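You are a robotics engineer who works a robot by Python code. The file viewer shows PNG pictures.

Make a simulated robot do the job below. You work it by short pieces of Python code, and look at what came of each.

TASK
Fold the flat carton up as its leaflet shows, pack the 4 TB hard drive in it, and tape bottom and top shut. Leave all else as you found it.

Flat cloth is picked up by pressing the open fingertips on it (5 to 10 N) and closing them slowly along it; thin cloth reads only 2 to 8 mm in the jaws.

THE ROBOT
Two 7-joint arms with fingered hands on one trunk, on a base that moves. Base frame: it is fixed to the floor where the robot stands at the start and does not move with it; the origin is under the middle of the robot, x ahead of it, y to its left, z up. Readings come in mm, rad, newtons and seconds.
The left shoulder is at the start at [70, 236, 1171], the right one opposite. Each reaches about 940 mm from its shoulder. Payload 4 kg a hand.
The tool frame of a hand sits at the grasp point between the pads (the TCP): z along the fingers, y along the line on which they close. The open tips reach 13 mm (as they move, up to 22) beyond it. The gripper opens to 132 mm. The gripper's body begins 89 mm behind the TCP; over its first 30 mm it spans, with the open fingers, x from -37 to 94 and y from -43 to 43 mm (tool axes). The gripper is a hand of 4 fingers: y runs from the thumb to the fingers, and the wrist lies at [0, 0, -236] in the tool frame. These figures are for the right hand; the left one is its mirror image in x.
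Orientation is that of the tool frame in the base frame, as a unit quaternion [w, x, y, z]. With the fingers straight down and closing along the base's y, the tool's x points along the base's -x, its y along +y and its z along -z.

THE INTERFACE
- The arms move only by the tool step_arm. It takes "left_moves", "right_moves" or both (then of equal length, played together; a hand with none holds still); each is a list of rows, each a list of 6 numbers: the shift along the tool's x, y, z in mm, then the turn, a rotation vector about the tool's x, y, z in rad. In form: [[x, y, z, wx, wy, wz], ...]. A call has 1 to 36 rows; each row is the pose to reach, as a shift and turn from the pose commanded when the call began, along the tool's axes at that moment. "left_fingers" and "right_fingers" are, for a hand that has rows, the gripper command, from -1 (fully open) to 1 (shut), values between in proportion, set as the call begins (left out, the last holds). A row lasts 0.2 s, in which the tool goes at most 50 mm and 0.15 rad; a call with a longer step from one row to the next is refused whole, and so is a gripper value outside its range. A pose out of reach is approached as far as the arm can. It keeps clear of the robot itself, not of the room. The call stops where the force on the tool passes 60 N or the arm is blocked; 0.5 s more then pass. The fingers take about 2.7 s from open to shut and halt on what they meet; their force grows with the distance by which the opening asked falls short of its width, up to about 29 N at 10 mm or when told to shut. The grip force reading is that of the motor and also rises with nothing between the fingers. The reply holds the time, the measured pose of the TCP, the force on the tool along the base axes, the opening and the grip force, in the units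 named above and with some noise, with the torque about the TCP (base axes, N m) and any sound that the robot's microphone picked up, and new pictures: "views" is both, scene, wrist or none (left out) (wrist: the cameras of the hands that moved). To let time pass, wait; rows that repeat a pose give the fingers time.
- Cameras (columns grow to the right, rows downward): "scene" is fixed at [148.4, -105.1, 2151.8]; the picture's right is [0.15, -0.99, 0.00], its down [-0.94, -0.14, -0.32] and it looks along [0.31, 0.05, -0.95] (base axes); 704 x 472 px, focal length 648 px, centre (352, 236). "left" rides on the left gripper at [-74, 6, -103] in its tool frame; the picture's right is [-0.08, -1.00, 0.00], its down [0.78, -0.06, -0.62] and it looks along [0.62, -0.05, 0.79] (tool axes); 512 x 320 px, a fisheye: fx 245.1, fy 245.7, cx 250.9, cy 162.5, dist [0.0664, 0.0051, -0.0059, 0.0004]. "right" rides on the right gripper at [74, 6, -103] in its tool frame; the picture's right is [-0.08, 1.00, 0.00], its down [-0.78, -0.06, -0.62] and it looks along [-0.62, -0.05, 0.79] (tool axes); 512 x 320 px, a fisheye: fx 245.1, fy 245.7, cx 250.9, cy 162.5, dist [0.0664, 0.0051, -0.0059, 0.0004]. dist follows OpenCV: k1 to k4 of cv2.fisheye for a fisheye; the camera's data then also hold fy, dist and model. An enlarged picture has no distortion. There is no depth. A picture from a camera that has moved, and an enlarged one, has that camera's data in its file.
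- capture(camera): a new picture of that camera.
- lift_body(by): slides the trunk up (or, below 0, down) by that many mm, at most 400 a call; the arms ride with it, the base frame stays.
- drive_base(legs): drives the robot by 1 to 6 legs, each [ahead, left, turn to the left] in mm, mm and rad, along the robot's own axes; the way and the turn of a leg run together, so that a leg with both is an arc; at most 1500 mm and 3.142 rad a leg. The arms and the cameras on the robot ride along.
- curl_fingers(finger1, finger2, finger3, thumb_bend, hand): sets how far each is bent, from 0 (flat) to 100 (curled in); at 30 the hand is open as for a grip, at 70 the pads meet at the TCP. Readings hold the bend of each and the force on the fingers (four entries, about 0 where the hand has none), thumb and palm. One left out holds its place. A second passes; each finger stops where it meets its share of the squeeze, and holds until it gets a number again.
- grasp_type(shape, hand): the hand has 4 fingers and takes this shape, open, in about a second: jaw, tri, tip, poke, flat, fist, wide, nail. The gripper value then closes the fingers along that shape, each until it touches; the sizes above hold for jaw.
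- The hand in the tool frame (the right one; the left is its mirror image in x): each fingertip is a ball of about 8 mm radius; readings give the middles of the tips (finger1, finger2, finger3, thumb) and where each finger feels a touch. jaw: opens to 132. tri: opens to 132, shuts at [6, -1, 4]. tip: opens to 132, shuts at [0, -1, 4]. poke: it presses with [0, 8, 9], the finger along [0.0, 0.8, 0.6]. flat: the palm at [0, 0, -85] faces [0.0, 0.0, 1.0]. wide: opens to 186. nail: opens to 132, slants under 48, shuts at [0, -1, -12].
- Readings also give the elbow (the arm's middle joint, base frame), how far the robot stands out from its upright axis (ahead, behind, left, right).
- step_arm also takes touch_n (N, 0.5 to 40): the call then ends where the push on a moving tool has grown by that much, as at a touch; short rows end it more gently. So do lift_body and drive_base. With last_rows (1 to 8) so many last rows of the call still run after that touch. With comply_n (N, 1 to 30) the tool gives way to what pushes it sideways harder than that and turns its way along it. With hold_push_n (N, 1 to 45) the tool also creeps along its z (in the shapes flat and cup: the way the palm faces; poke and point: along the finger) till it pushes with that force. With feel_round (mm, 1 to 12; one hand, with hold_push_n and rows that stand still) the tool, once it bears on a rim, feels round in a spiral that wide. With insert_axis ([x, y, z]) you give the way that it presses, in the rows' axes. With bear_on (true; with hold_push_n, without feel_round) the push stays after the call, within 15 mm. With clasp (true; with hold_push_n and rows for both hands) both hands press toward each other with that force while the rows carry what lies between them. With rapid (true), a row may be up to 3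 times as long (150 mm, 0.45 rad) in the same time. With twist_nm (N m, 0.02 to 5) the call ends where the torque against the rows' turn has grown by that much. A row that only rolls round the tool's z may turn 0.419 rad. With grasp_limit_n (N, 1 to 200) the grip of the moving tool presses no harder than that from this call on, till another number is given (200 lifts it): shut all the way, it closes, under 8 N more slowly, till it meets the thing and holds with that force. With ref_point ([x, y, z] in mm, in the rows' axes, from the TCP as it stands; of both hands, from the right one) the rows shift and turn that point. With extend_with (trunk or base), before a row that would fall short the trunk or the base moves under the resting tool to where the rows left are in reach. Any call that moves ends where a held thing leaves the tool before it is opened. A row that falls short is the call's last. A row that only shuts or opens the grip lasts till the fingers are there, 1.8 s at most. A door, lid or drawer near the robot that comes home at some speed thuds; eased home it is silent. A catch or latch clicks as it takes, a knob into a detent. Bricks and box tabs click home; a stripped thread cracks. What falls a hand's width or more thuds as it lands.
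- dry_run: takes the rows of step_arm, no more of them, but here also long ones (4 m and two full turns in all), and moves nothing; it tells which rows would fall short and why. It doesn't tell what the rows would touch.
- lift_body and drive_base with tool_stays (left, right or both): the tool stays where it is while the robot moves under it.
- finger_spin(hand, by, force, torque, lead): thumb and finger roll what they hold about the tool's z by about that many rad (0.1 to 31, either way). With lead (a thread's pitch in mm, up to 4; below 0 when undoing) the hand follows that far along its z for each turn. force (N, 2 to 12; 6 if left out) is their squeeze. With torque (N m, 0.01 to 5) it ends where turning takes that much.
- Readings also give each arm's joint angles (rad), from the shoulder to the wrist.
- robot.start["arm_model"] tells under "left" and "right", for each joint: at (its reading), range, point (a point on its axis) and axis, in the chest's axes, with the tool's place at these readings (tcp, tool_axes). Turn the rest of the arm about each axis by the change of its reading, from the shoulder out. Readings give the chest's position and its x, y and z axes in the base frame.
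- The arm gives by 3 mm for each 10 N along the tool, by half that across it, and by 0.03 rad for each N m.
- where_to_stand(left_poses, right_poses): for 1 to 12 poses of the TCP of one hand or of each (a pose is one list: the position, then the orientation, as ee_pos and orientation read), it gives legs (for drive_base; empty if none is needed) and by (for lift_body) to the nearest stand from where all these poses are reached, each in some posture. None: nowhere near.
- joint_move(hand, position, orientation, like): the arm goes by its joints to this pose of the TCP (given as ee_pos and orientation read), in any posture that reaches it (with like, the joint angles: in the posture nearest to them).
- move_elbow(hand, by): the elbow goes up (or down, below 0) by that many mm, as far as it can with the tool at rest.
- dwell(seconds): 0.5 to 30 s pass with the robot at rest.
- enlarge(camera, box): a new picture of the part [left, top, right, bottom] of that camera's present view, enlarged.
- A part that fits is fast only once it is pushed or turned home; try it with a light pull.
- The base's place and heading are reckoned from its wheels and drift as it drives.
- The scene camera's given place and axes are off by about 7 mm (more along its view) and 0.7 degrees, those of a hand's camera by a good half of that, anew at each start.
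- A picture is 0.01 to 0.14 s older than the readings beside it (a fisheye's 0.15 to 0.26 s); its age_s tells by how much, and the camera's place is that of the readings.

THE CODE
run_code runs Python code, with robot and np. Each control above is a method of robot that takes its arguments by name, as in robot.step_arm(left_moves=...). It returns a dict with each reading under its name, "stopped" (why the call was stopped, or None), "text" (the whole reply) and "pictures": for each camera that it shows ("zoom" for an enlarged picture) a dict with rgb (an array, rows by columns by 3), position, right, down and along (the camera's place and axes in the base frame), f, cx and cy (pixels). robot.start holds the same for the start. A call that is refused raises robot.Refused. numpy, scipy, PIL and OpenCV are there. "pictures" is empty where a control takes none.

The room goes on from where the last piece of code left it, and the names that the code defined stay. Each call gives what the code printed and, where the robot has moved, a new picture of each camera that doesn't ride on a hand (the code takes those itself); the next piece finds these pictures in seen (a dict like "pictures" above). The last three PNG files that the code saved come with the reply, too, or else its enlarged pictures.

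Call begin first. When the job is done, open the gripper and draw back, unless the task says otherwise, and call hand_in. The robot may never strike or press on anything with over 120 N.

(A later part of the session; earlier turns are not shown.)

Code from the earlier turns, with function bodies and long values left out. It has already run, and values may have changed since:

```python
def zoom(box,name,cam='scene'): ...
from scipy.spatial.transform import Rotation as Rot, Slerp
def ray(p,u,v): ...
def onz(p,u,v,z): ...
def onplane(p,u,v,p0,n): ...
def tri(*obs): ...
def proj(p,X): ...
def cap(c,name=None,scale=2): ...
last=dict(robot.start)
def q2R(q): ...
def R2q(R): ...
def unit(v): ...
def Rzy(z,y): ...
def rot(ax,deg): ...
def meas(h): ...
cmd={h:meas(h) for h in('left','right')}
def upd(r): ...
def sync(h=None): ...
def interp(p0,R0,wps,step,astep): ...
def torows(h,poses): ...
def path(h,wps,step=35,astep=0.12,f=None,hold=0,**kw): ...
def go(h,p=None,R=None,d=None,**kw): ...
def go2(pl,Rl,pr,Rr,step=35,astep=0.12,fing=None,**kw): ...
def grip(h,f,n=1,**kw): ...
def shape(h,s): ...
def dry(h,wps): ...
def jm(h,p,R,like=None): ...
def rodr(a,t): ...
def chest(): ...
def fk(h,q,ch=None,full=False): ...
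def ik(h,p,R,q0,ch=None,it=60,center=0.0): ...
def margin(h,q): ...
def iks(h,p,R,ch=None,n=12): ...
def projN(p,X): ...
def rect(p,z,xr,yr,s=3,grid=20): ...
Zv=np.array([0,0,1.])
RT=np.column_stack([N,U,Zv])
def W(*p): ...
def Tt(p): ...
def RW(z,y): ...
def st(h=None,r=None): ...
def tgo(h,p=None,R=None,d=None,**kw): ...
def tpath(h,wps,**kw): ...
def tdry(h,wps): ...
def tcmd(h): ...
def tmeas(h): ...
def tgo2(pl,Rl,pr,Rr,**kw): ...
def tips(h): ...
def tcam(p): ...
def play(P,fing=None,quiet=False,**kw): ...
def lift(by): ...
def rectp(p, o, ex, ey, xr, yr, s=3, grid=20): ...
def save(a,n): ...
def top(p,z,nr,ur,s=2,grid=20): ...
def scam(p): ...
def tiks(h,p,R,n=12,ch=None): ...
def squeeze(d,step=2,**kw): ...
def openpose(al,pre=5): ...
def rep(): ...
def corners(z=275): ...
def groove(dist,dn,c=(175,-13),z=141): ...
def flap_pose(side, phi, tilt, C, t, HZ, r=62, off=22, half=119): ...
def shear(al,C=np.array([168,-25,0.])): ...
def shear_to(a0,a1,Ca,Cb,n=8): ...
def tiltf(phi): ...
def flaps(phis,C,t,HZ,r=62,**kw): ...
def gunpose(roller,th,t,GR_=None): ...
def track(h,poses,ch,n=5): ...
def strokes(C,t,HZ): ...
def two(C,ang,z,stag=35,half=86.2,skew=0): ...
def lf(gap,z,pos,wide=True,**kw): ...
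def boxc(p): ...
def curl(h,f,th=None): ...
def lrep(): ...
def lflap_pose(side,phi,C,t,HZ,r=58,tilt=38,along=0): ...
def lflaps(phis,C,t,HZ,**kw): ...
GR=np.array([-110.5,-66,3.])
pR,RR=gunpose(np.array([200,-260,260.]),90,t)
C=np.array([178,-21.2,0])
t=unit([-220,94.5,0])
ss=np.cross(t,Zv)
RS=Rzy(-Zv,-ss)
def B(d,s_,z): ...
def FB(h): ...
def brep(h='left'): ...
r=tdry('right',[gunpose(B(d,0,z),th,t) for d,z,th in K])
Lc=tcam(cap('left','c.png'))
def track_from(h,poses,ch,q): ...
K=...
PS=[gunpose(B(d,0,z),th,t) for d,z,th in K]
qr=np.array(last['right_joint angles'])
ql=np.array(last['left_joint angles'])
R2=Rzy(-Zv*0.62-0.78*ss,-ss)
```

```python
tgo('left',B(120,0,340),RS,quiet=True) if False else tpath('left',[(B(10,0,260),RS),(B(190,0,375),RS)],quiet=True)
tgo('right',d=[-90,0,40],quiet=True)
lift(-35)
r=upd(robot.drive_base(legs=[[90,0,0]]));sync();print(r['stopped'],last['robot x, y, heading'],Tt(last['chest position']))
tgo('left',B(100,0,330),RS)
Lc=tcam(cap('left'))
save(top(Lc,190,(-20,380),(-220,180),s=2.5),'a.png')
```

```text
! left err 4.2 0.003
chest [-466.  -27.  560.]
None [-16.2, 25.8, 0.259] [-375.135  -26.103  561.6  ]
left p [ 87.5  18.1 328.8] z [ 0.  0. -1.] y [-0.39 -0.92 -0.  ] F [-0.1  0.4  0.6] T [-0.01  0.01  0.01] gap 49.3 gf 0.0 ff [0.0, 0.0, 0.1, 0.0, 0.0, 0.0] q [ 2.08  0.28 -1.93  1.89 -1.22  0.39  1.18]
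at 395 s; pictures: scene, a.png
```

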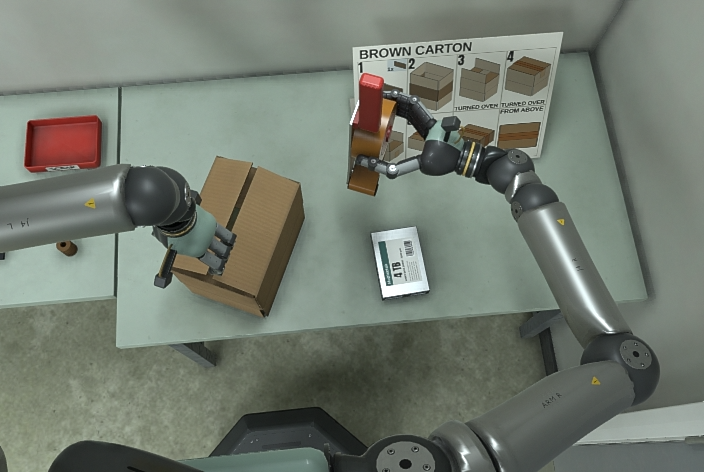

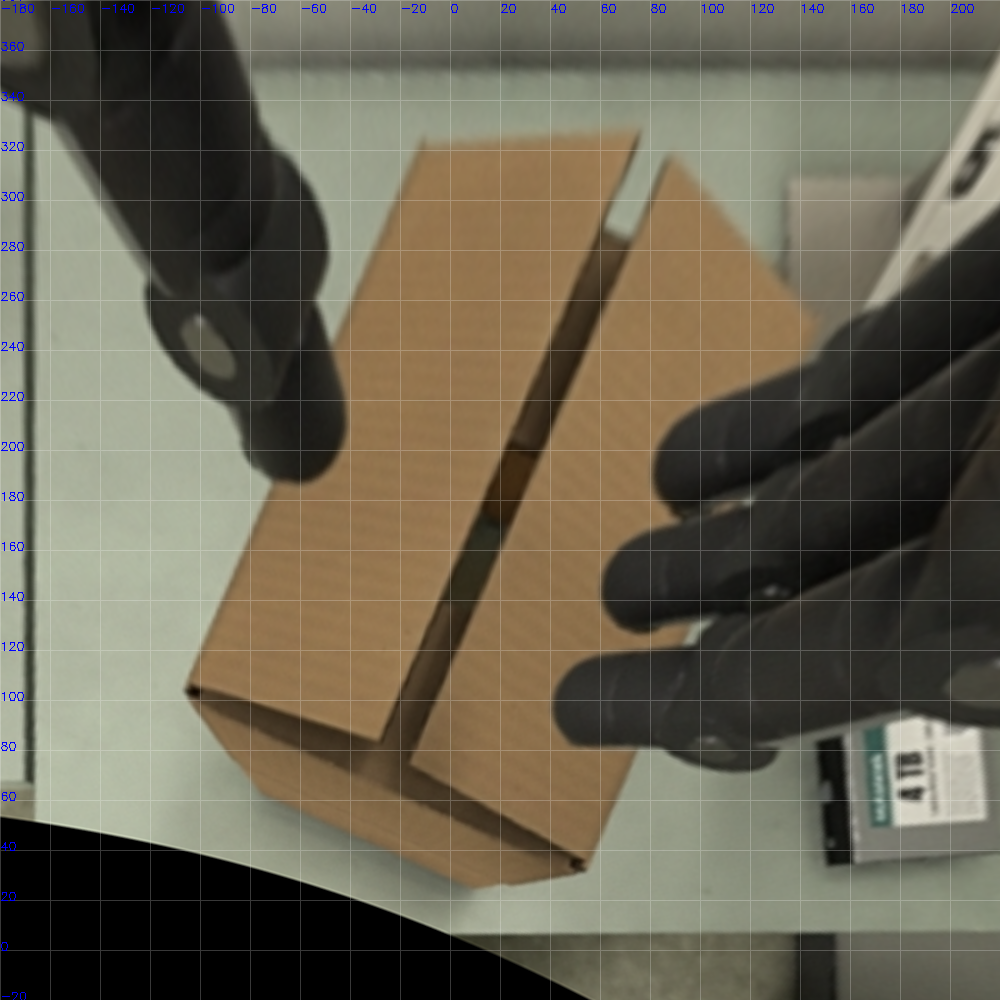

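```python
RS2=rot(t,1.5)@RS
print((RS2@np.array([0,-33,4]))[2],(RS2@np.array([0,33,5]))[2])
if (RS2@np.array([0,-33,4]))[2]>(RS2@np.array([0,33,5]))[2]: RS2=rot(t,-1.5)@RS
tgo('left',B(22,0,245),RS2,quiet=True)
tgo('left',B(22,0,202),RS2,step=4,quiet=True);brep()
for i in range(6):
    if sum(last['left_finger forces'])>16:break
    tgo('left',d=[0,0,-1.5],quiet=True)
brep()
def gun(d,z,th,s_=0,**kw):
    p,R=gunpose(B(d,s_,z),th,t);return tgo('right',p,R,**kw)
def roller():
    p,R=tmeas('right');return boxc(p+R@GR),round(float(np.degrees(np.arctan2(R[2,0],R[:,0]@t))),1)
gun(-165,260,88,s_=-100,quiet=True);gun(-150,225,88)
print(roller())
Lc=tcam(cap('left','c.png'))
u,v=proj(Lc,B(-135,0,210));Lz=tcam(zoom([int(u-50),int(min(v,270)-50),int(u+50),int(min(v,270)+50)],'b.png','left'))
Sz=scam(zoom([210,90,350,230],'a.png'))
```

```text
-4.862468594062043 -4.134447330717972
  ! left err 4.3 0.005
left tips [[42.0, -32.0, 200.0], [19.0, -32.0, 201.0], [-5.0, -34.0, 200.0], [18.0, 32.0, 202.0]] F(t,s,z) [-1.8 -1.4  6.7] [1.7, 1.4, 0.3, 0.0, 4.1, 0.1]
  ! left err 5.0 0.008
  ! left err 6.8 0.01
left tips [[41.0, -34.0, 200.0], [19.0, -32.0, 200.0], [-4.0, -33.0, 201.0], [18.0, 34.0, 200.0]] F(t,s,z) [ 1.8 -1.7 16.5] [0.0, 0.8, 1.5, 0.0, 14.1, 0.0]
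right p [ 371.7 -107.   339.6] z [ 0.4   0.92 -0.  ] y [ 0.92 -0.4   0.04] F [-0.5 -0.6 -4. ] T [-0.03 -0.    0.01] gap 94.3 gf 28.7 ff [9.8, 10.5, 12.0, 0.0, 30.2, 0.0] q [ 1.04  0.7  -1.25  1.17 -0.13  0.72  2.63]
(array([-149.9,    0.6,  226.8]), 87.9)
at 404 s; pictures: scene, c.png, b.png, a.png
```

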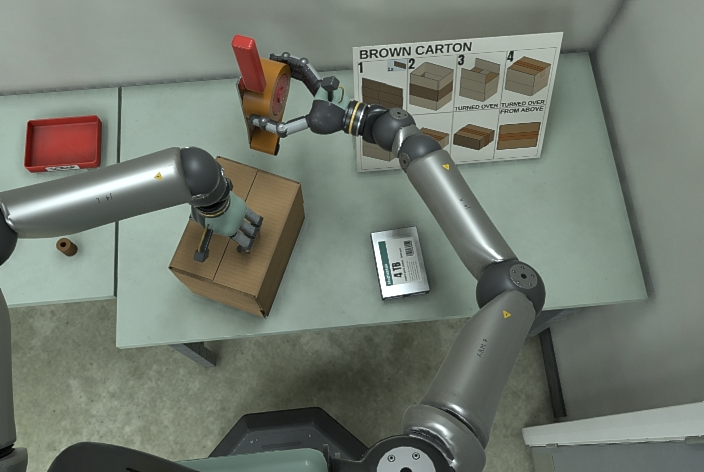

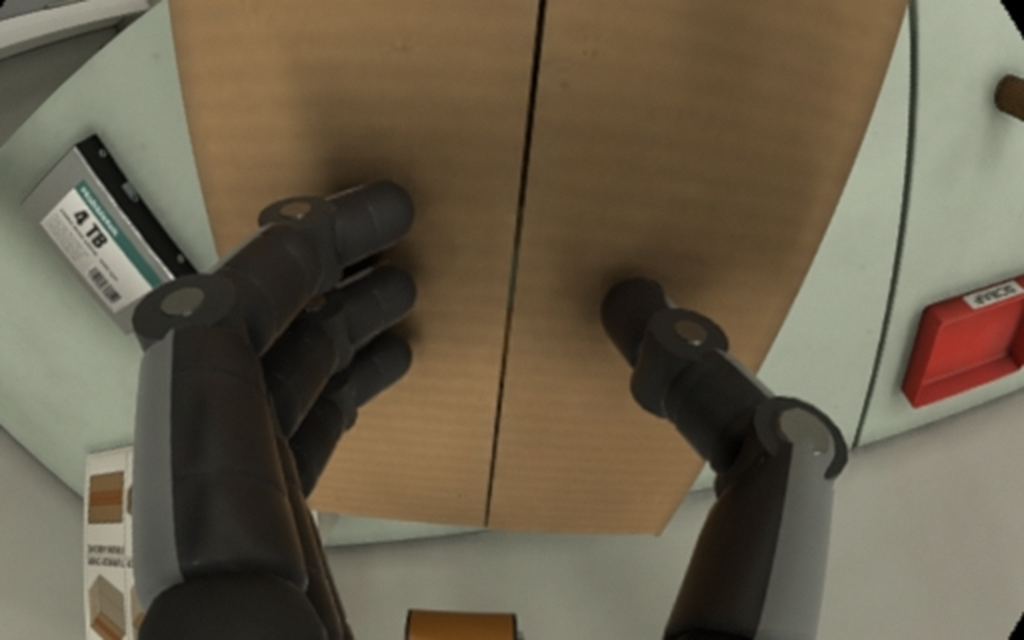

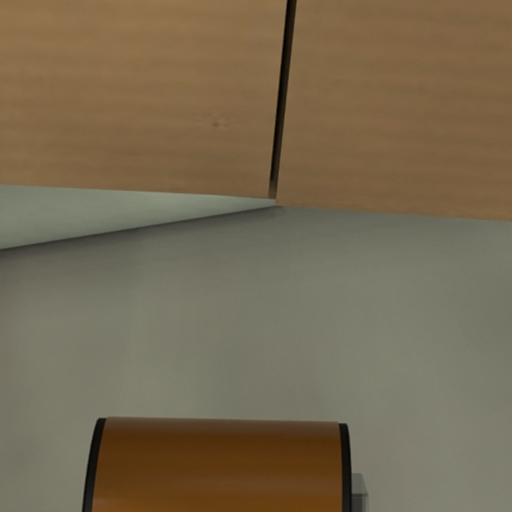

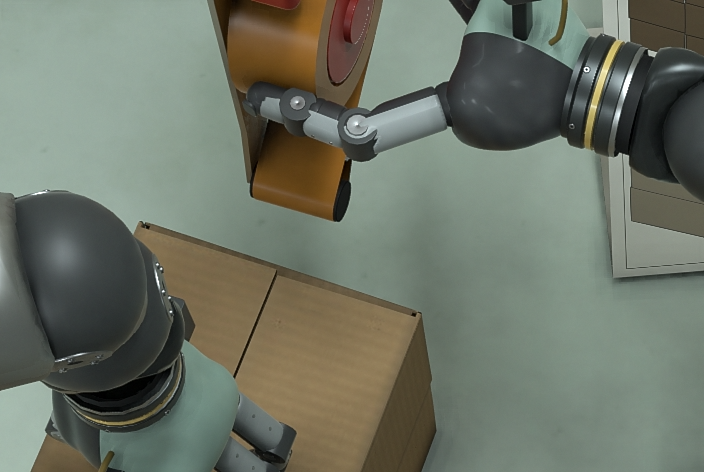

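```python
def relevel(frac): 
    rv=Rot.from_matrix(RS2@RS.T).as_rotvec();return Rot.from_rotvec(rv*frac).as_matrix()@RS
RS3=relevel(0.35)
tgo('left',tcmd('left')[0],RS3,quiet=True);brep()
e1=boxc(onplane(Lz,106,418,B(-150,0,0),t));e2=boxc(onplane(Lz,339,423,B(-150,0,0),t));se=boxc(onz(Lz,273,199,192));s2=boxc(onz(Lz,291,0,192))
print(e1,e2,se,s2)
print(boxc(onz(Sz,277,269,192)),boxc(onz(Sz,253,196,227)),boxc(onz(Sz,333,221,227)))
```

```text
! left err 5.2 0.006
left tips [[42.0, -32.0, 198.0], [19.0, -31.0, 198.0], [-4.0, -34.0, 198.0], [18.0, 33.0, 200.0]] F(t,s,z) [ 2.2  0.3 12.8] [0.9, 1.2, 4.6, 0.0, 6.7, 0.0]
[-150.   -31.1  224.6] [-150.    17.6  223.4] [-118.6    0.4  192. ] [-51.4  -0.1 192. ]
[-118.7   -0.6  192. ] [-143.6   18.3  227. ] [-143.1  -30.4  227. ]
at 404 s; pictures: scene
```

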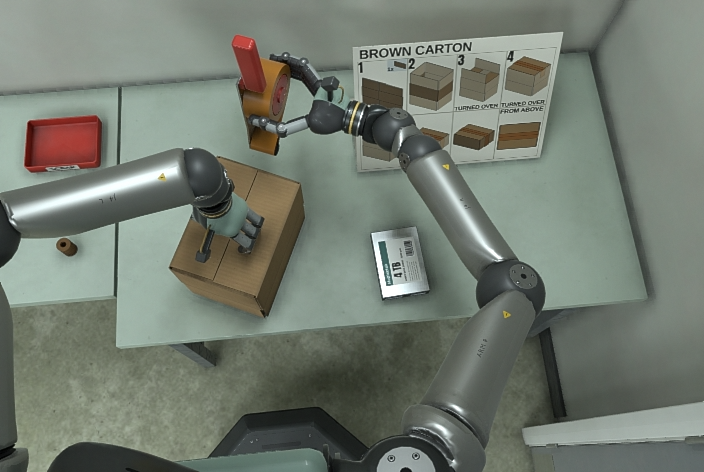

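```python
GR=np.array([-100,-63,-4.])
gun(-150,147,88,step=15,quiet=True)
r=upd(robot.dwell(seconds=1));F0=RT.T@last['right_force'];T0=RT.T@last['right_wrist_torque']
def grep_(tag=''):
    F=RT.T@last['right_force']-np.array([0,0,-4.2]);T=RT.T@last['right_wrist_torque']-T0
    print(tag,'roller',*roller(),'F(t,s,z)',np.array([F@t,F@ss,F[2]]).round(1),'T(t,s,z)',np.array([T@t,T@ss,T[2]]).round(2),'| left F',FB('left'),last['left_finger forces'])
grep_()
gun(-128,147,88,step=1.5,touch_n=3,quiet=True);grep_()
Rb=tcam(cap('right','b.png'))
```

```text
roller [-148.2    0.2  148.3] 88.1 F(t,s,z) [-0.4 -0.6 -0.1] T(t,s,z) [0. 0. 0.] | left F [ 0.6 -0.2 11.4] [0.8, 1.1, 3.9, 0.1, 5.6, 0.1]
  ! right err 5.4 0.01
  >> stopped in row 13 (right hand): the force on the tool changed by as much as was asked; the commanded pose now lies on the row's line, as far along as the tool got
 roller [-134.    -1.   146.6] 87.6 F(t,s,z) [-2.7 -0.7 -0.7] T(t,s,z) [-0.09 -0.19 -0.04] | left F [ 2.1 -0.4  5.1] [0.2, 0.3, 2.0, 0.0, 2.4, 0.1]
at 410 s; pictures: scene, b.png
```

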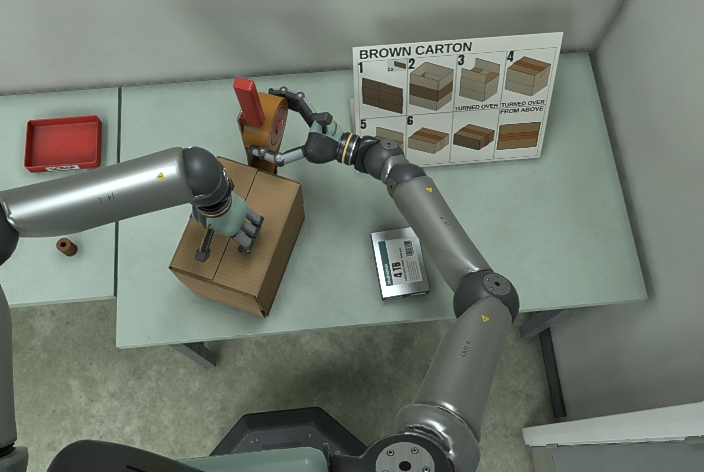

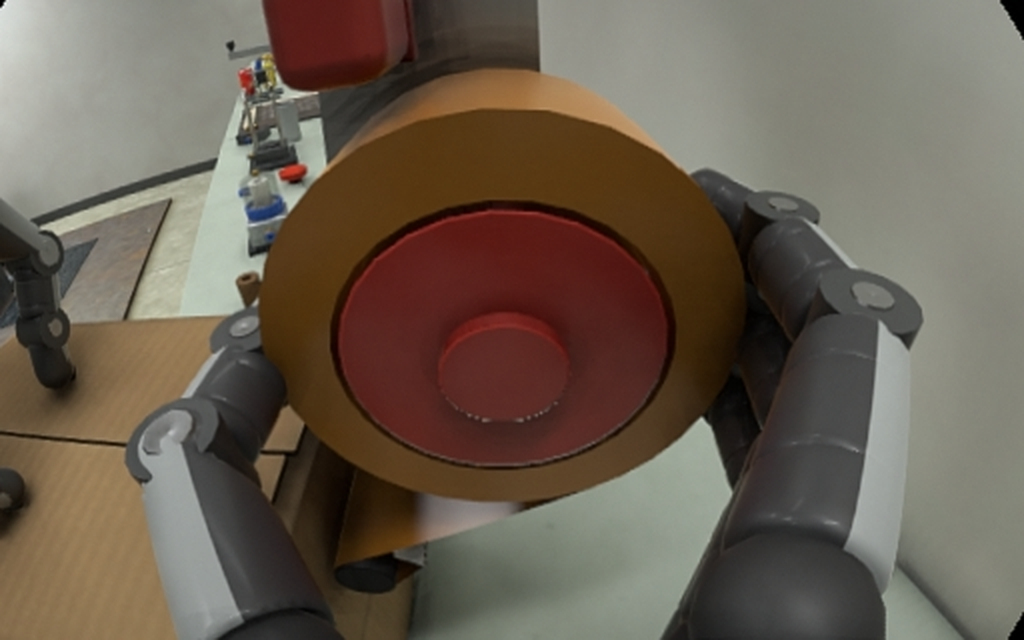

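```python
sync('left')
play({'left':[cmd['left']]*12},hold_push_n=16,bear_on=True,quiet=True);brep()
gun(-131.5,147,88,step=1.5,quiet=True);grep_()
gun(-130.5,147,88,step=1.5,quiet=True);grep_()
for z in(152,158,166):
    gun(-130.5,z,88,step=2,quiet=True);grep_()
Rb=tcam(cap('right','b.png'))
Rz=tcam(zoom([140,215,260,320],'c.png','right'))
Sz=scam(zoom([220,110,320,210],'a.png'))
```

```text
left tips [[42.0, -32.0, 199.0], [19.0, -33.0, 199.0], [-4.0, -33.0, 199.0], [19.0, 32.0, 201.0]] F(t,s,z) [ 1.5  0.2 13.7] [2.3, 1.3, 4.4, 0.0, 6.2, 0.0]
  >> heard: rip
 roller [-133.4   -0.6  147. ] 87.8 F(t,s,z) [-4.5  0.   0.7] T(t,s,z) [-0.02 -0.52 -0.03] | left F [ 2.   0.3 14.2] [2.0, 1.4, 4.6, 0.0, 7.1, 0.0]
 roller [-132.4   -0.5  147.6] 87.5 F(t,s,z) [-5.5 -0.  -0.1] T(t,s,z) [-0.02 -0.69 -0.09] | left F [ 3.4  1.2 14.8] [1.9, 1.4, 4.6, 0.0, 6.9, 0.1]
 roller [-134.3   -0.4  152. ] 87.5 F(t,s,z) [-5.3 -0.2  0.2] T(t,s,z) [-0.   -0.65 -0.07] | left F [ 2.2  0.8 15. ] [1.9, 1.3, 4.4, 0.1, 7.1, 0.0]
  >> heard: rip
 roller [-133.5    0.4  158.4] 87.4 F(t,s,z) [-5.5  0.3  0.4] T(t,s,z) [-0.01 -0.67 -0.06] | left F [ 2.7  1.1 15.2] [2.0, 1.5, 4.6, 0.0, 6.9, 0.0]
 roller [-133.7   -0.7  165.6] 87.5 F(t,s,z) [-4.8 -0.4 -1.2] T(t,s,z) [-0.02 -0.64 -0.09] | left F [ 2.1  0.9 14.1] [2.2, 1.4, 4.4, 0.0, 6.9, 0.0]
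at 417 s; pictures: scene, b.png, c.png, a.png
```

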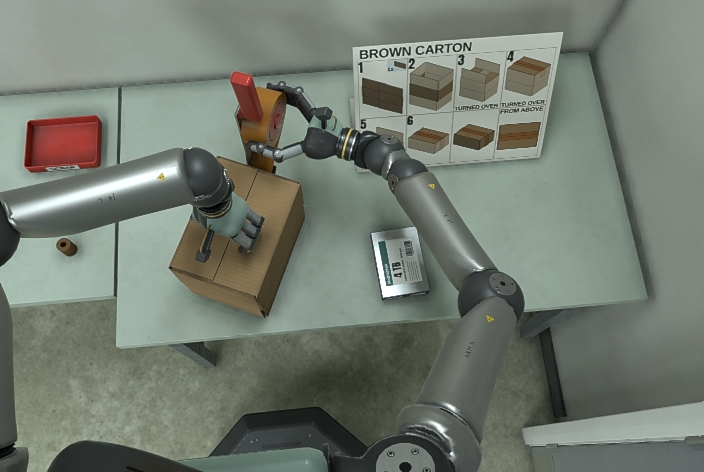

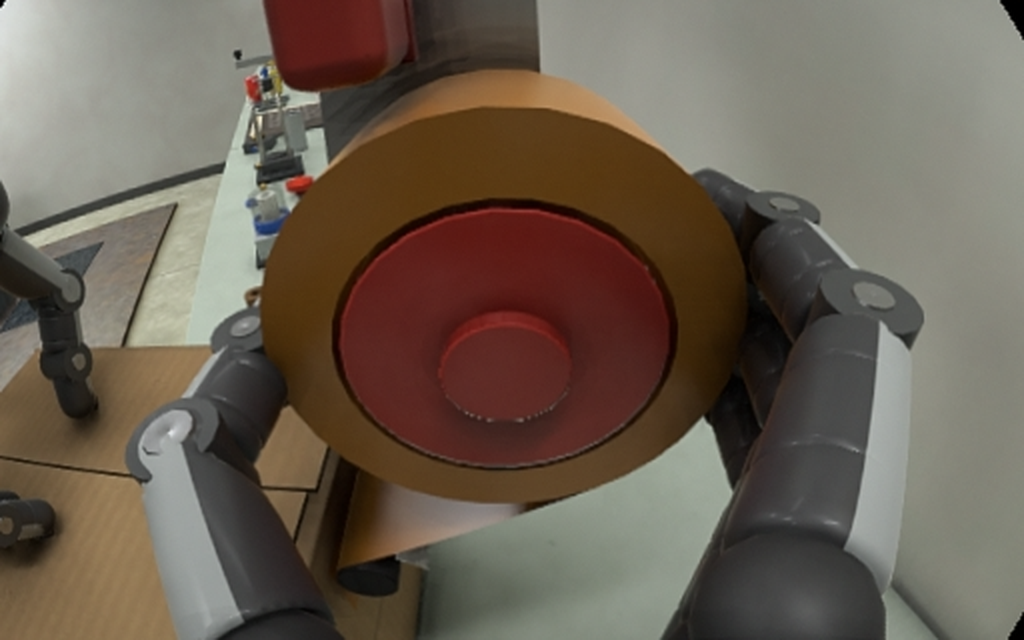

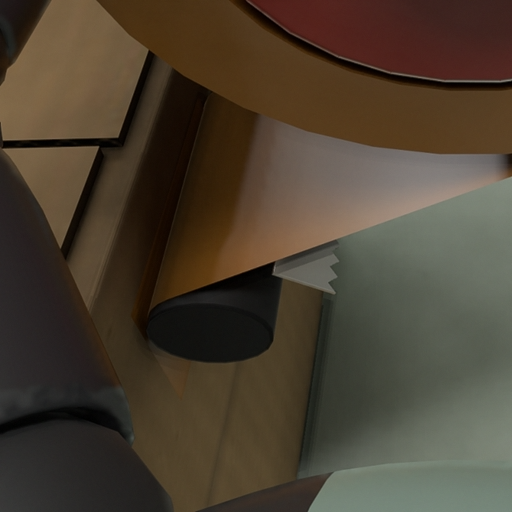

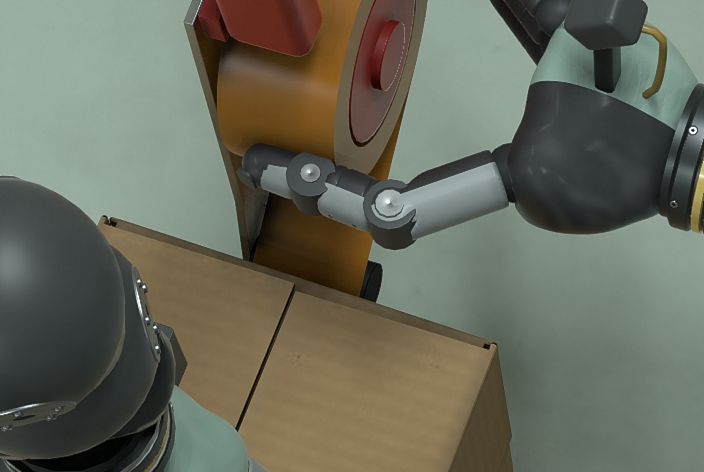

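```python
gun(-130.5,186,88,step=3,quiet=True);grep_()
for ang in(15,35,55,75,90):
    a=np.radians(ang)
    gun(-119.3-11.5*np.cos(a),189.5+12.3*np.sin(a),88,step=2,quiet=True);grep_(ang)
gun(-110,201.5,88,step=2,quiet=True);grep_()
Lc=tcam(cap('left','c.png'))
Sz=scam(zoom([220,110,320,210],'a.png'))
```

```text
>> heard: rip
 roller [-132.3    0.9  186.8] 87.5 F(t,s,z) [-6.3 -0.2 -0.4] T(t,s,z) [-0.05 -0.7  -0.06] | left F [ 2.6  1.2 15. ] [2.2, 1.5, 4.6, 0.0, 6.7, 0.1]
  >> heard: rip
15 roller [-132.8   -0.1  195.5] 87.7 F(t,s,z) [-4.9 -1.2  1.6] T(t,s,z) [-0.06 -0.42 -0.07] | left F [ 2.9 -1.1 16.7] [2.5, 1.6, 4.3, 0.0, 7.5, 0.1]
35 roller [-128.2    0.   199.8] 88.5 F(t,s,z) [-3.1  0.   2.9] T(t,s,z) [-0.09 -0.04 -0.02] | left F [ 2.7  0.8 16.7] [2.4, 1.5, 4.2, 0.1, 8.1, 0.0]
55 roller [-126.9    1.5  200.9] 88.1 F(t,s,z) [-4.7  0.1  1.2] T(t,s,z) [-0.05 -0.4  -0.05] | left F [ 3.5 -0.8 16.8] [2.2, 1.6, 4.7, 0.0, 8.4, 0.0]
75 roller [-121.3    0.8  203.9] 88.4 F(t,s,z) [-2.8 -0.4  5.9] T(t,s,z) [-0.11  0.03 -0.02] | left F [ 3.1 -0.5 15.9] [2.5, 1.5, 3.9, 0.0, 7.9, 0.0]
90 roller [-115.1    0.6  205.8] 89.1 F(t,s,z) [-0.6 -0.5  6.8] T(t,s,z) [-0.1   0.27 -0.02] | left F [ 2.4  0.1 16.1] [2.6, 1.5, 4.1, 0.0, 7.7, 0.0]
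 roller [-107.8    0.7  206.1] 89.2 F(t,s,z) [-0.8 -0.4  6.8] T(t,s,z) [-0.06  0.28 -0.02] | left F [ 1.6 -0.1 16.4] [2.7, 1.6, 4.3, 0.1, 7.4, 0.1]
at 425 s; pictures: scene, c.png, a.png
```

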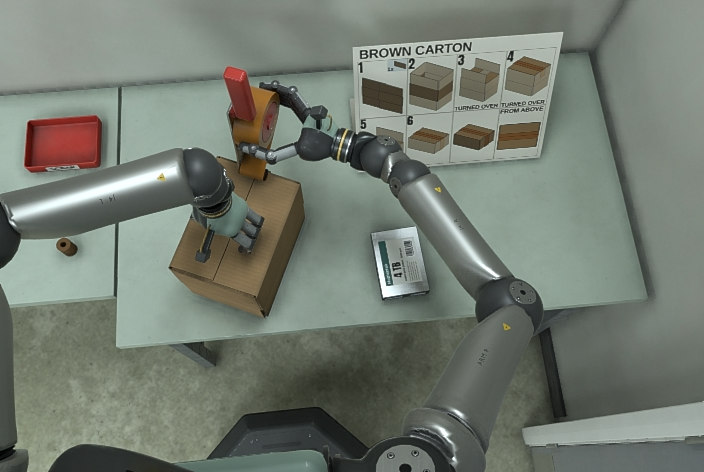

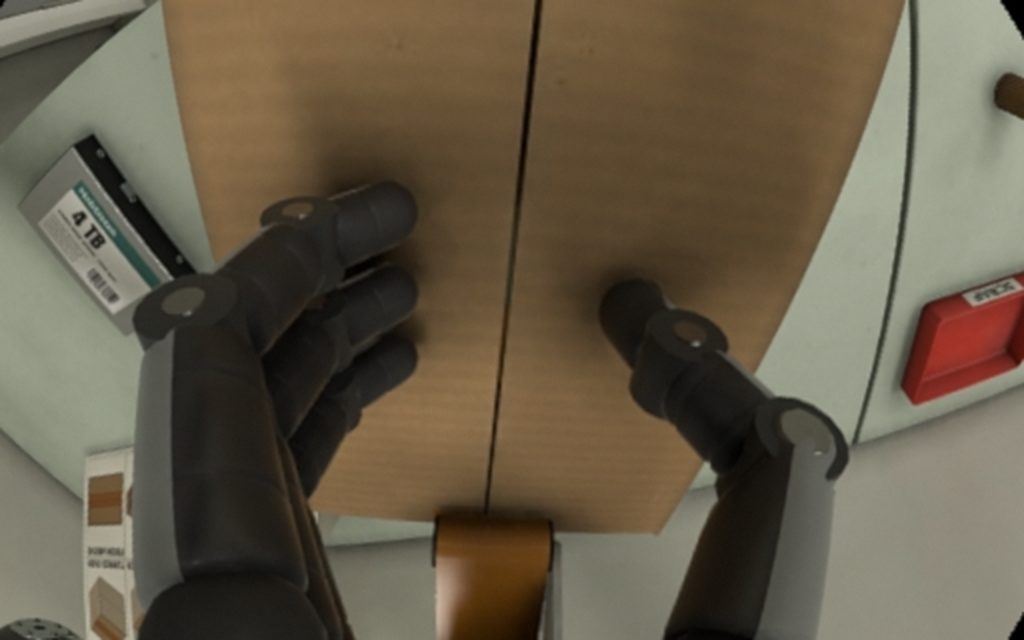

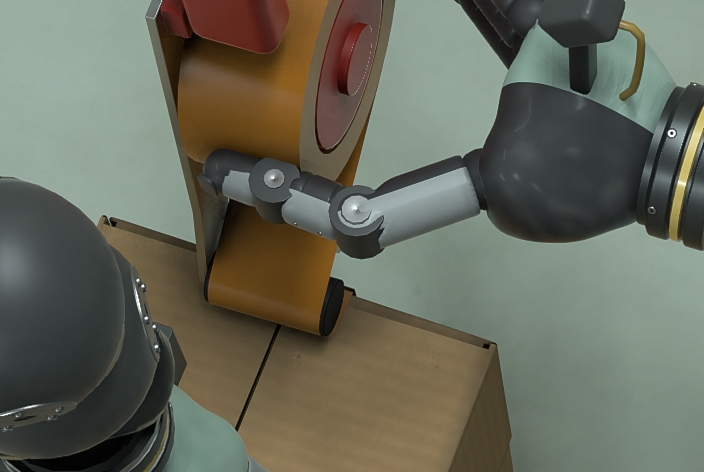

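```python
gun(-75,201.5,88,s_=-1,step=4,quiet=True);grep_()
sync('left')
tgo('left',B(20,0,230),RS3,step=5,quiet=True);grep_()
Lc=tcam(cap('left','c.png'))
tgo('left',B(85,0,230),RS3,step=15,quiet=True)
tgo('left',B(85,0,204),RS3,step=4,quiet=True)
play({'left':[cmd['left']]*12},hold_push_n=13,bear_on=True,quiet=True);brep()
gun(-45,201.5,88,s_=-1,step=4,quiet=True);grep_()
gun(-12,201.5,88,s_=-1,step=4,quiet=True);grep_()
Sz=scam(zoom([180,130,320,270],'a.png'))
Rb=tcam(cap('right','b.png'))
```

```text
>> heard: rip, rip
 roller [-72.1  -0.9 206.4] 89.2 F(t,s,z) [-0.9 -0.1  6.2] T(t,s,z) [-0.07  0.27 -0.01] | left F [ 2.  -0.5 15.9] [2.8, 1.5, 4.2, 0.0, 7.6, 0.0]
  ! left err 6.4 0.003
 roller [-72.9  -0.6 205.9] 89.5 F(t,s,z) [-0.3  0.4  7.9] T(t,s,z) [-0.06  0.38 -0.01] | left F [-0.6 -0.  -0.5] [0.1, 0.0, 0.1, 0.0, 0.1, 0.0]
  ! left err 5.0 0.003
left tips [[108.0, -32.0, 198.0], [86.0, -32.0, 199.0], [63.0, -32.0, 199.0], [87.0, 36.0, 200.0]] F(t,s,z) [ 1.2  0.9 10.8] [4.5, 0.4, 0.1, 0.0, 6.7, 0.0]
  >> heard: rip
 roller [-42.6  -0.1 205.9] 89.2 F(t,s,z) [-0.2  0.3  7.1] T(t,s,z) [-0.07  0.34  0.03] | left F [ 1.6  0.6 14.3] [2.4, 0.0, 0.1, 0.0, 11.6, 0.0]
  >> heard: rip, rip
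 roller [-10.4  -1.4 205.5] 89.1 F(t,s,z) [-1.6  0.6  7. ] T(t,s,z) [-0.07  0.27  0.  ] | left F [ 2.2  1.2 14.3] [3.8, 1.8, 0.1, 0.0, 8.0, 0.1]
at 438 s; pictures: scene, c.png, a.png, b.png
```

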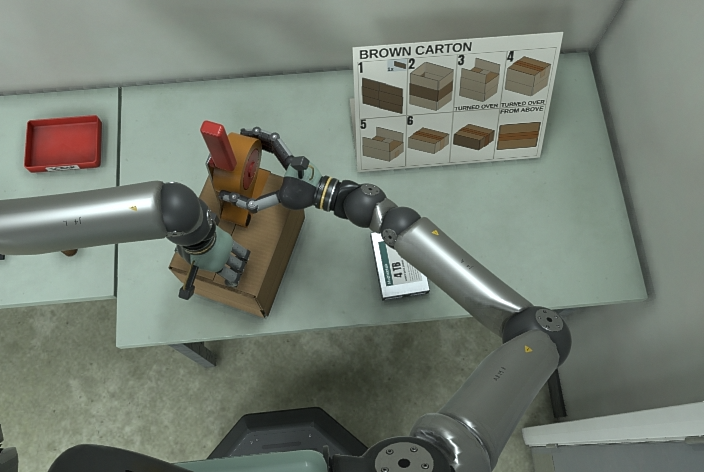

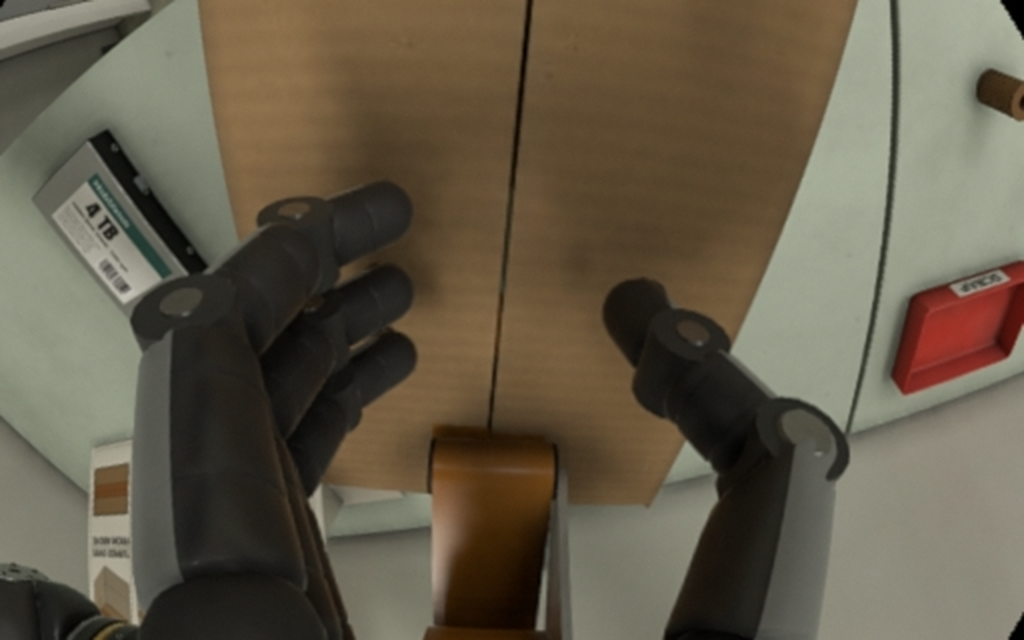

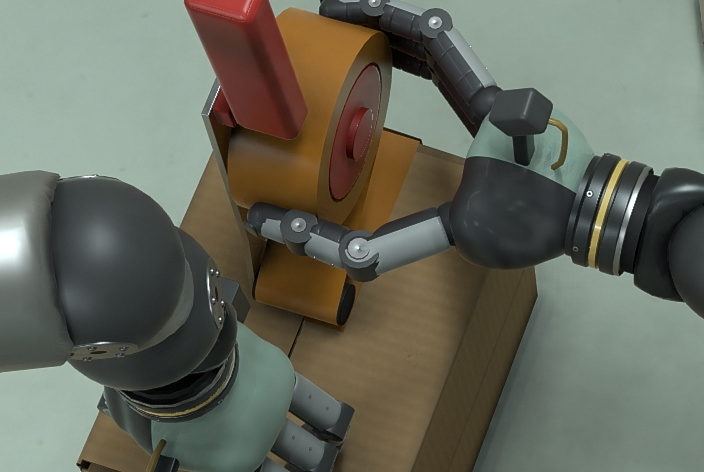

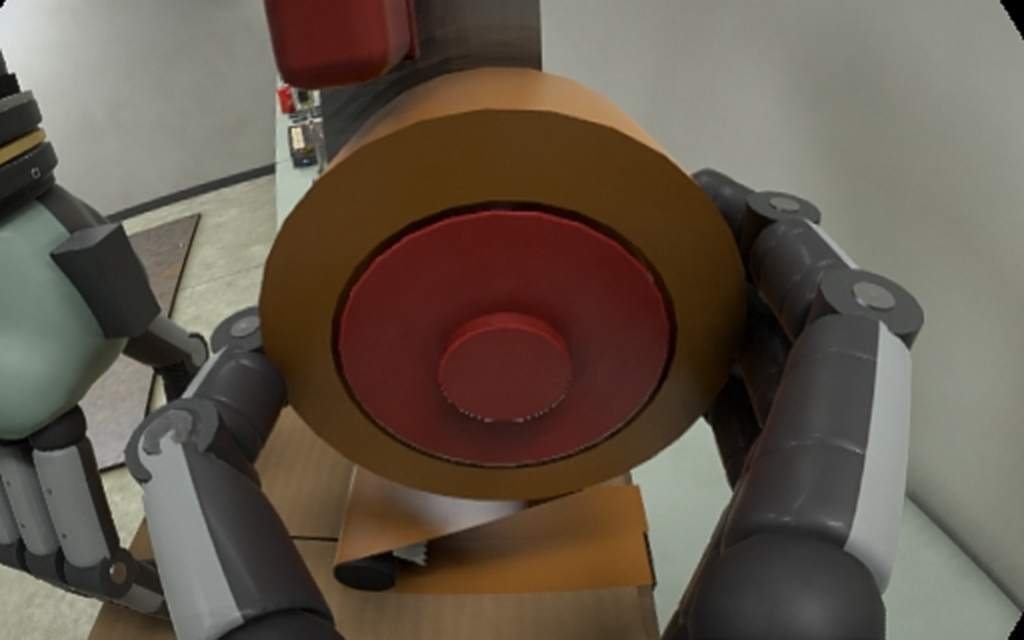

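```python
sync('left')
R2=Rzy(-Zv*0.66-0.75*ss,-ss)
tpath('left',[(B(88,0,240),RS3),(B(100,110,270),RS3)],step=15,quiet=True)
tgo('left',B(10,64,245),R2,f=0.95,step=20,hold=2,grasp_limit_n=8,quiet=True)
tgo('left',B(10,64,211),R2,step=4,quiet=True);brep()
ax=[float(x) for x in R2.T@(-Zv)]
try:
    play({'left':[cmd['left']]*12},hold_push_n=13,bear_on=True,insert_axis=ax,quiet=True)
except robot.Refused as e: print(e)
brep();grep_()
Lc=tcam(cap('left','c.png'))
```

```text
! left err 4.6 0.003
  ! left err 5.0 0.006
left tips [[33.0, 56.0, 212.0], [9.0, 57.0, 211.0], [-14.0, 56.0, 212.0], [9.0, 71.0, 200.0]] F(t,s,z) [-0.4  1.4  3.4] [0.0, 0.0, 0.1, 0.0, 3.9, 0.0]
left tips [[32.0, 55.0, 214.0], [9.0, 54.0, 214.0], [-14.0, 55.0, 214.0], [9.0, 69.0, 199.0]] F(t,s,z) [ 2.5  0.1 17.2] [0.0, 0.0, 0.0, 0.1, 17.0, 0.0]
 roller [ -9.1  -2.3 206.6] 89.1 F(t,s,z) [-1.3 -0.6  6. ] T(t,s,z) [-0.11  0.33  0.  ] | left F [ 2.5  0.1 17.2] [0.0, 0.0, 0.0, 0.1, 17.0, 0.0]
at 448 s; pictures: scene, c.png
```

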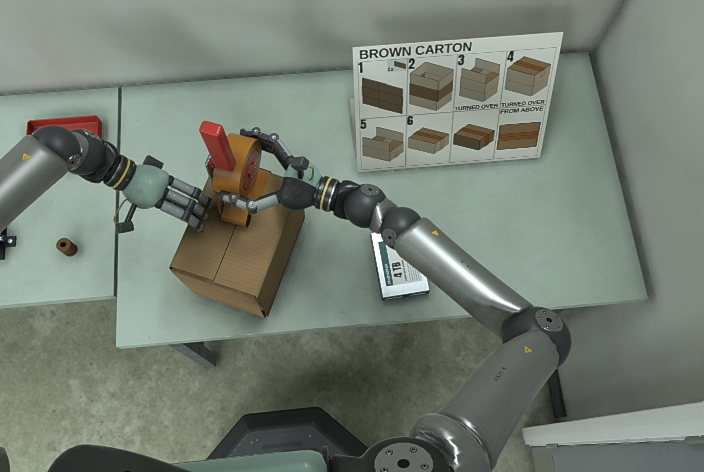

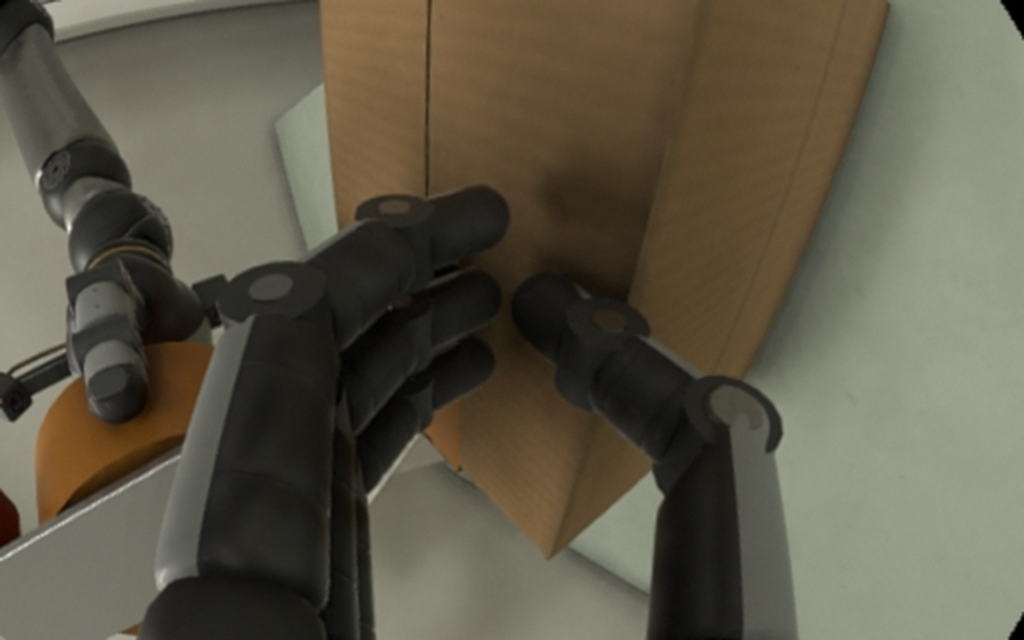

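```python
def gpath(K,step=4,**kw):
    return tpath('right',[gunpose(B(d,s_,z),th,t) for d,s_,z,th in K],step=step,astep=0.04,quiet=True,**kw)
gpath([(45,-1,201.5,86)]);grep_()
Sz=scam(cap('scene'));Sz=scam(zoom([160,200,300,340],'b.png'))
im=rectp(Sz,C+192*Zv,-ss,-t,(-120,120),(-160,0),s=4,grid=20);save(im,'a.png')
```

```text
>> heard: rip, rip, rip
 roller [ 49.2  -0.9 205.8] 87.3 F(t,s,z) [-1.  -0.1  5.4] T(t,s,z) [-0.05  0.17 -0.02] | left F [ 1.8 -0.1 12.2] [0.0, 0.0, 0.0, 0.1, 11.9, 0.0]
at 452 s; pictures: scene, b.png, a.png
```

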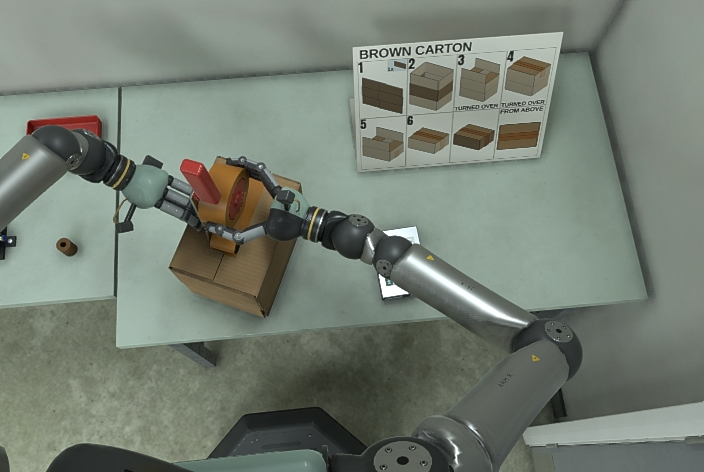

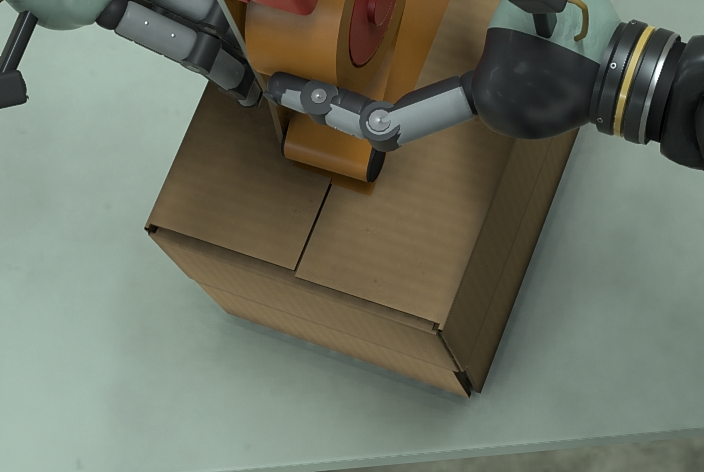

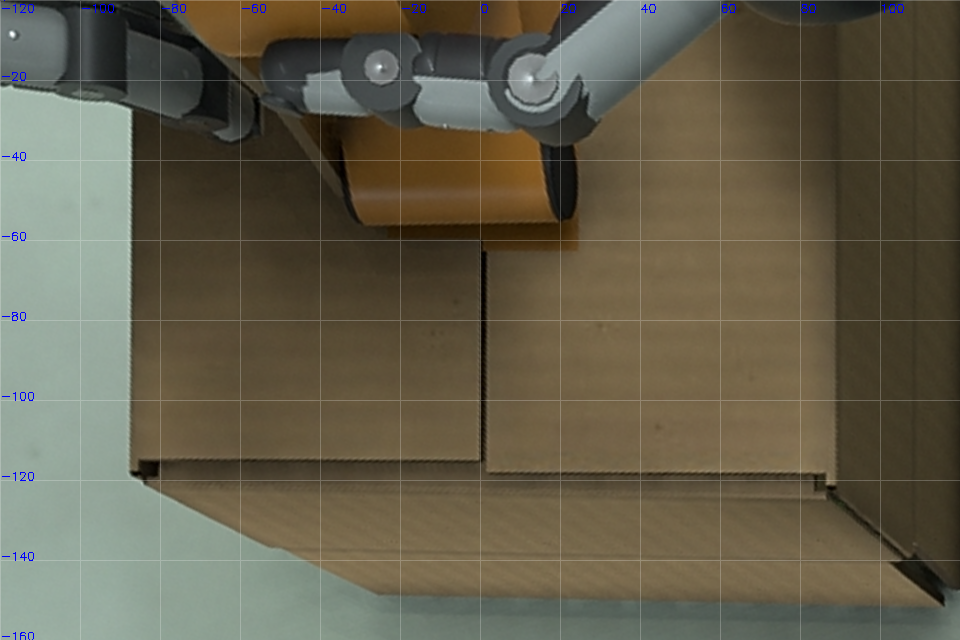

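```python
def FR():
    F=RT.T@last['right_force']-np.array([0,0,-4.2]);return np.array([F@t,F@ss,F[2]])
zc=201.5
for d,th in((60,78),(72,68),(84,58),(96,48),(108,40),(116,40)):
    gpath([(d,-0.5,zc,th)],step=4);grep_(round(zc,1))
    zc+=np.clip((FR()[2]-6.5)*0.4,-1.5,1.5)
Sz=scam(zoom([160,200,300,340],'b.png'))
Lc=tcam(cap('left','c.png'))
```

```text
201.5 roller [ 63.   -0.4 205.2] 79.0 F(t,s,z) [-0.6 -0.6  5.2] T(t,s,z) [-0.08  0.13 -0.03] | left F [ 1.3  0.3 13.1] [0.1, 0.0, 0.1, 0.1, 12.6, 0.1]
  >> heard: rip
201.0 roller [ 74.8   1.1 203.3] 68.4 F(t,s,z) [ 0.4 -0.3  5.7] T(t,s,z) [-0.01  0.13  0.02] | left F [ 1.3  1.  12.9] [0.0, 0.1, 0.0, 0.0, 13.2, 0.0]
  >> heard: rip
200.7 roller [ 86.2  -0.6 204.3] 58.5 F(t,s,z) [-0.6  0.3  4.2] T(t,s,z) [-0.09 -0.08  0.  ] | left F [ 1.2 -0.2 13.1] [0.0, 0.0, 0.0, 0.1, 13.0, 0.0]
  ! right err 4.1 0.011
199.7 roller [ 98.4  -0.8 203.2] 48.4 F(t,s,z) [ 0.7 -0.4  4.7] T(t,s,z) [-0.03 -0.07  0.  ] | left F [ 0.7  0.9 12.8] [0.1, 0.0, 0.0, 0.0, 12.6, 0.0]
  >> heard: rip
199.0 roller [108.   -1.  202.3] 40.2 F(t,s,z) [-0.3  0.   5.2] T(t,s,z) [-0.09 -0.31  0.02] | left F [ 2.2  1.1 13.9] [0.0, 0.0, 0.0, 0.0, 13.4, 0.0]
  ! right err 4.1 0.011
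198.5 roller [115.7  -0.  202.3] 40.3 F(t,s,z) [-0.5  0.2  4.7] T(t,s,z) [-0.08 -0.3   0.  ] | left F [ 1.8  0.9 12.6] [0.1, 0.0, 0.0, 0.1, 12.7, 0.0]
at 464 s; pictures: scene, b.png, c.png
```

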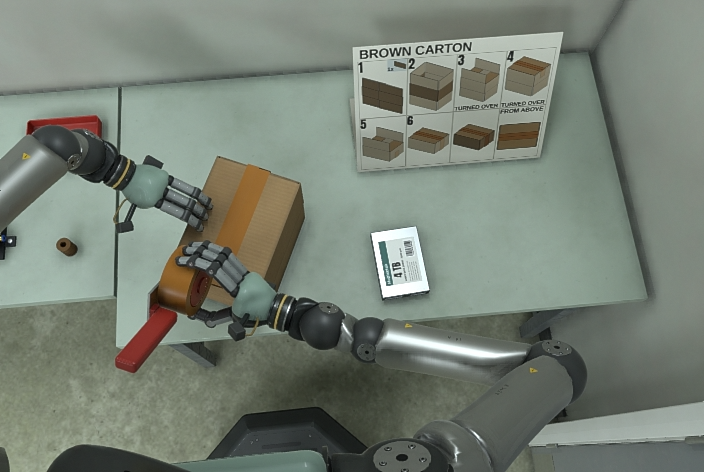

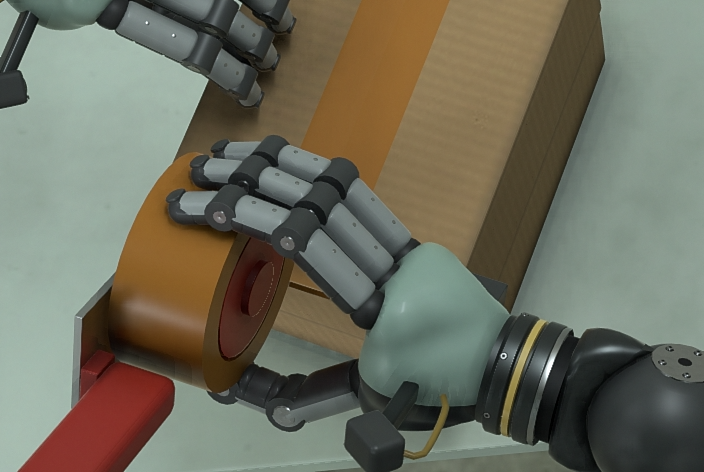

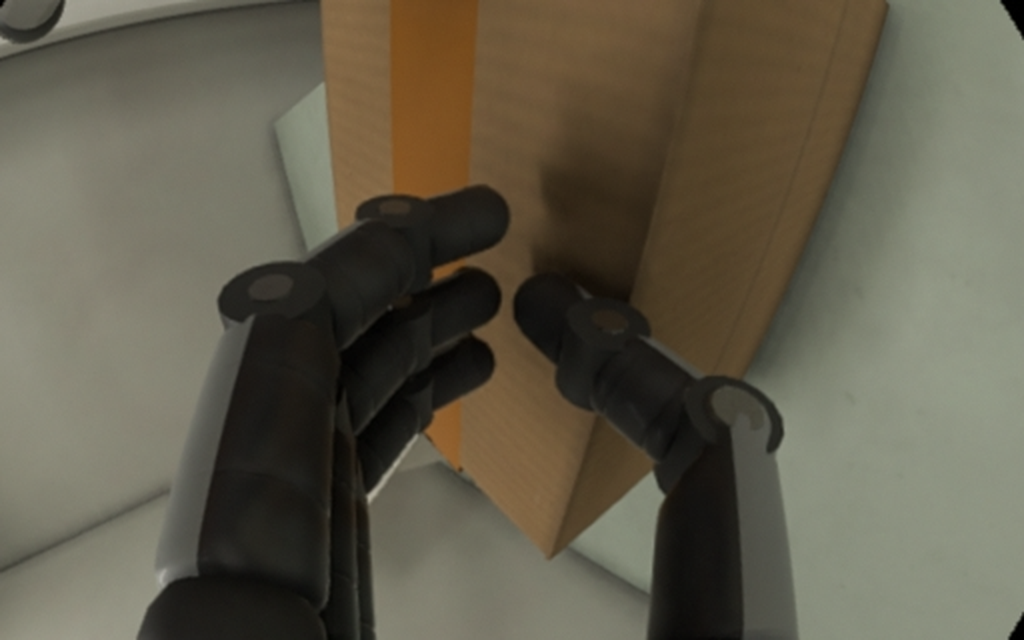

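```python
rad=11.5
for ang in(5,25,45,65,85):
    a=np.radians(ang)
    gpath([(120+rad*np.sin(a),-0.5,187+rad*np.cos(a),40)],step=2);grep_((ang,round(rad,1)))
    F=FR();fn=F[0]*np.sin(a)+F[2]*np.cos(a)
    rad+=np.clip((fn-4.5)*0.4,-1.2,1.2)
dc=120+rad
for z in(178,165,150):
    gpath([(dc,-0.5,z,40)],step=3);grep_(round(dc,1))
    dc+=np.clip((FR()[0]-4.2)*0.4,-1.2,1.2)
Rz=tcam(zoom([140,215,260,320],'c.png','right'))
Rb=tcam(cap('right','b.png'))
```

```text
(5, 11.5) roller [122.2  -1.4 200.5] 40.4 F(t,s,z) [ 0.2 -0.   4.7] T(t,s,z) [-0.08 -0.2   0.02] | left F [ 1.3  0.9 12.9] [0.0, 0.0, 0.0, 0.0, 13.3, 0.1]
  ! right err 4.6 0.01
(25, np.float64(11.6)) roller [127.2  -1.6 201.3] 40.4 F(t,s,z) [2.2 0.4 5.9] T(t,s,z) [-0.04 -0.04 -0.02] | left F [ 0.6 -0.6 13.2] [0.0, 0.0, 0.0, 0.1, 12.9, 0.0]
(45, np.float64(12.3)) roller [131.2  -1.4 197.3] 41.1 F(t,s,z) [ 2.6 -0.5  3.1] T(t,s,z) [-0.01  0.21 -0.09] | left F [ 0.2 -0.2 13.3] [0.1, 0.1, 0.0, 0.1, 12.8, 0.1]
(65, np.float64(12.1)) roller [133.2  -0.8 194.6] 40.9 F(t,s,z) [ 2.4 -0.2  4.6] T(t,s,z) [-0.05  0.05  0.02] | left F [ 0.8 -0.1 12.7] [0.0, 0.0, 0.0, 0.0, 12.7, 0.0]
  >> heard: rip
(85, np.float64(12.0)) roller [137.2  -1.3 189.2] 41.6 F(t,s,z) [ 5.2 -0.2  1.5] T(t,s,z) [-0.    0.42 -0.09] | left F [-0.1  0.6 12. ] [0.0, 0.0, 0.1, 0.0, 12.5, 0.0]
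132.3 roller [138.4  -0.8 176.6] 41.5 F(t,s,z) [ 4.4 -0.   0.8] T(t,s,z) [-0.05  0.32 -0.09] | left F [ 0.4  0.2 12.5] [0.0, 0.0, 0.1, 0.0, 13.1, 0.0]
  >> heard: rip
132.4 roller [138.   -3.4 164.1] 41.6 F(t,s,z) [ 3.4  0.9 -0.4] T(t,s,z) [-0.09  0.34  0.  ] | left F [ 0.   2.  12.5] [0.1, 0.0, 0.0, 0.0, 12.6, 0.0]
  >> heard: rip
132.0 roller [137.6  -3.2 149.8] 41.7 F(t,s,z) [ 4.4  0.7 -0.3] T(t,s,z) [-0.05  0.5  -0.06] | left F [-1.1 -0.  12.5] [0.1, 0.1, 0.1, 0.0, 12.8, 0.0]
at 473 s; pictures: scene, c.png, b.png
```

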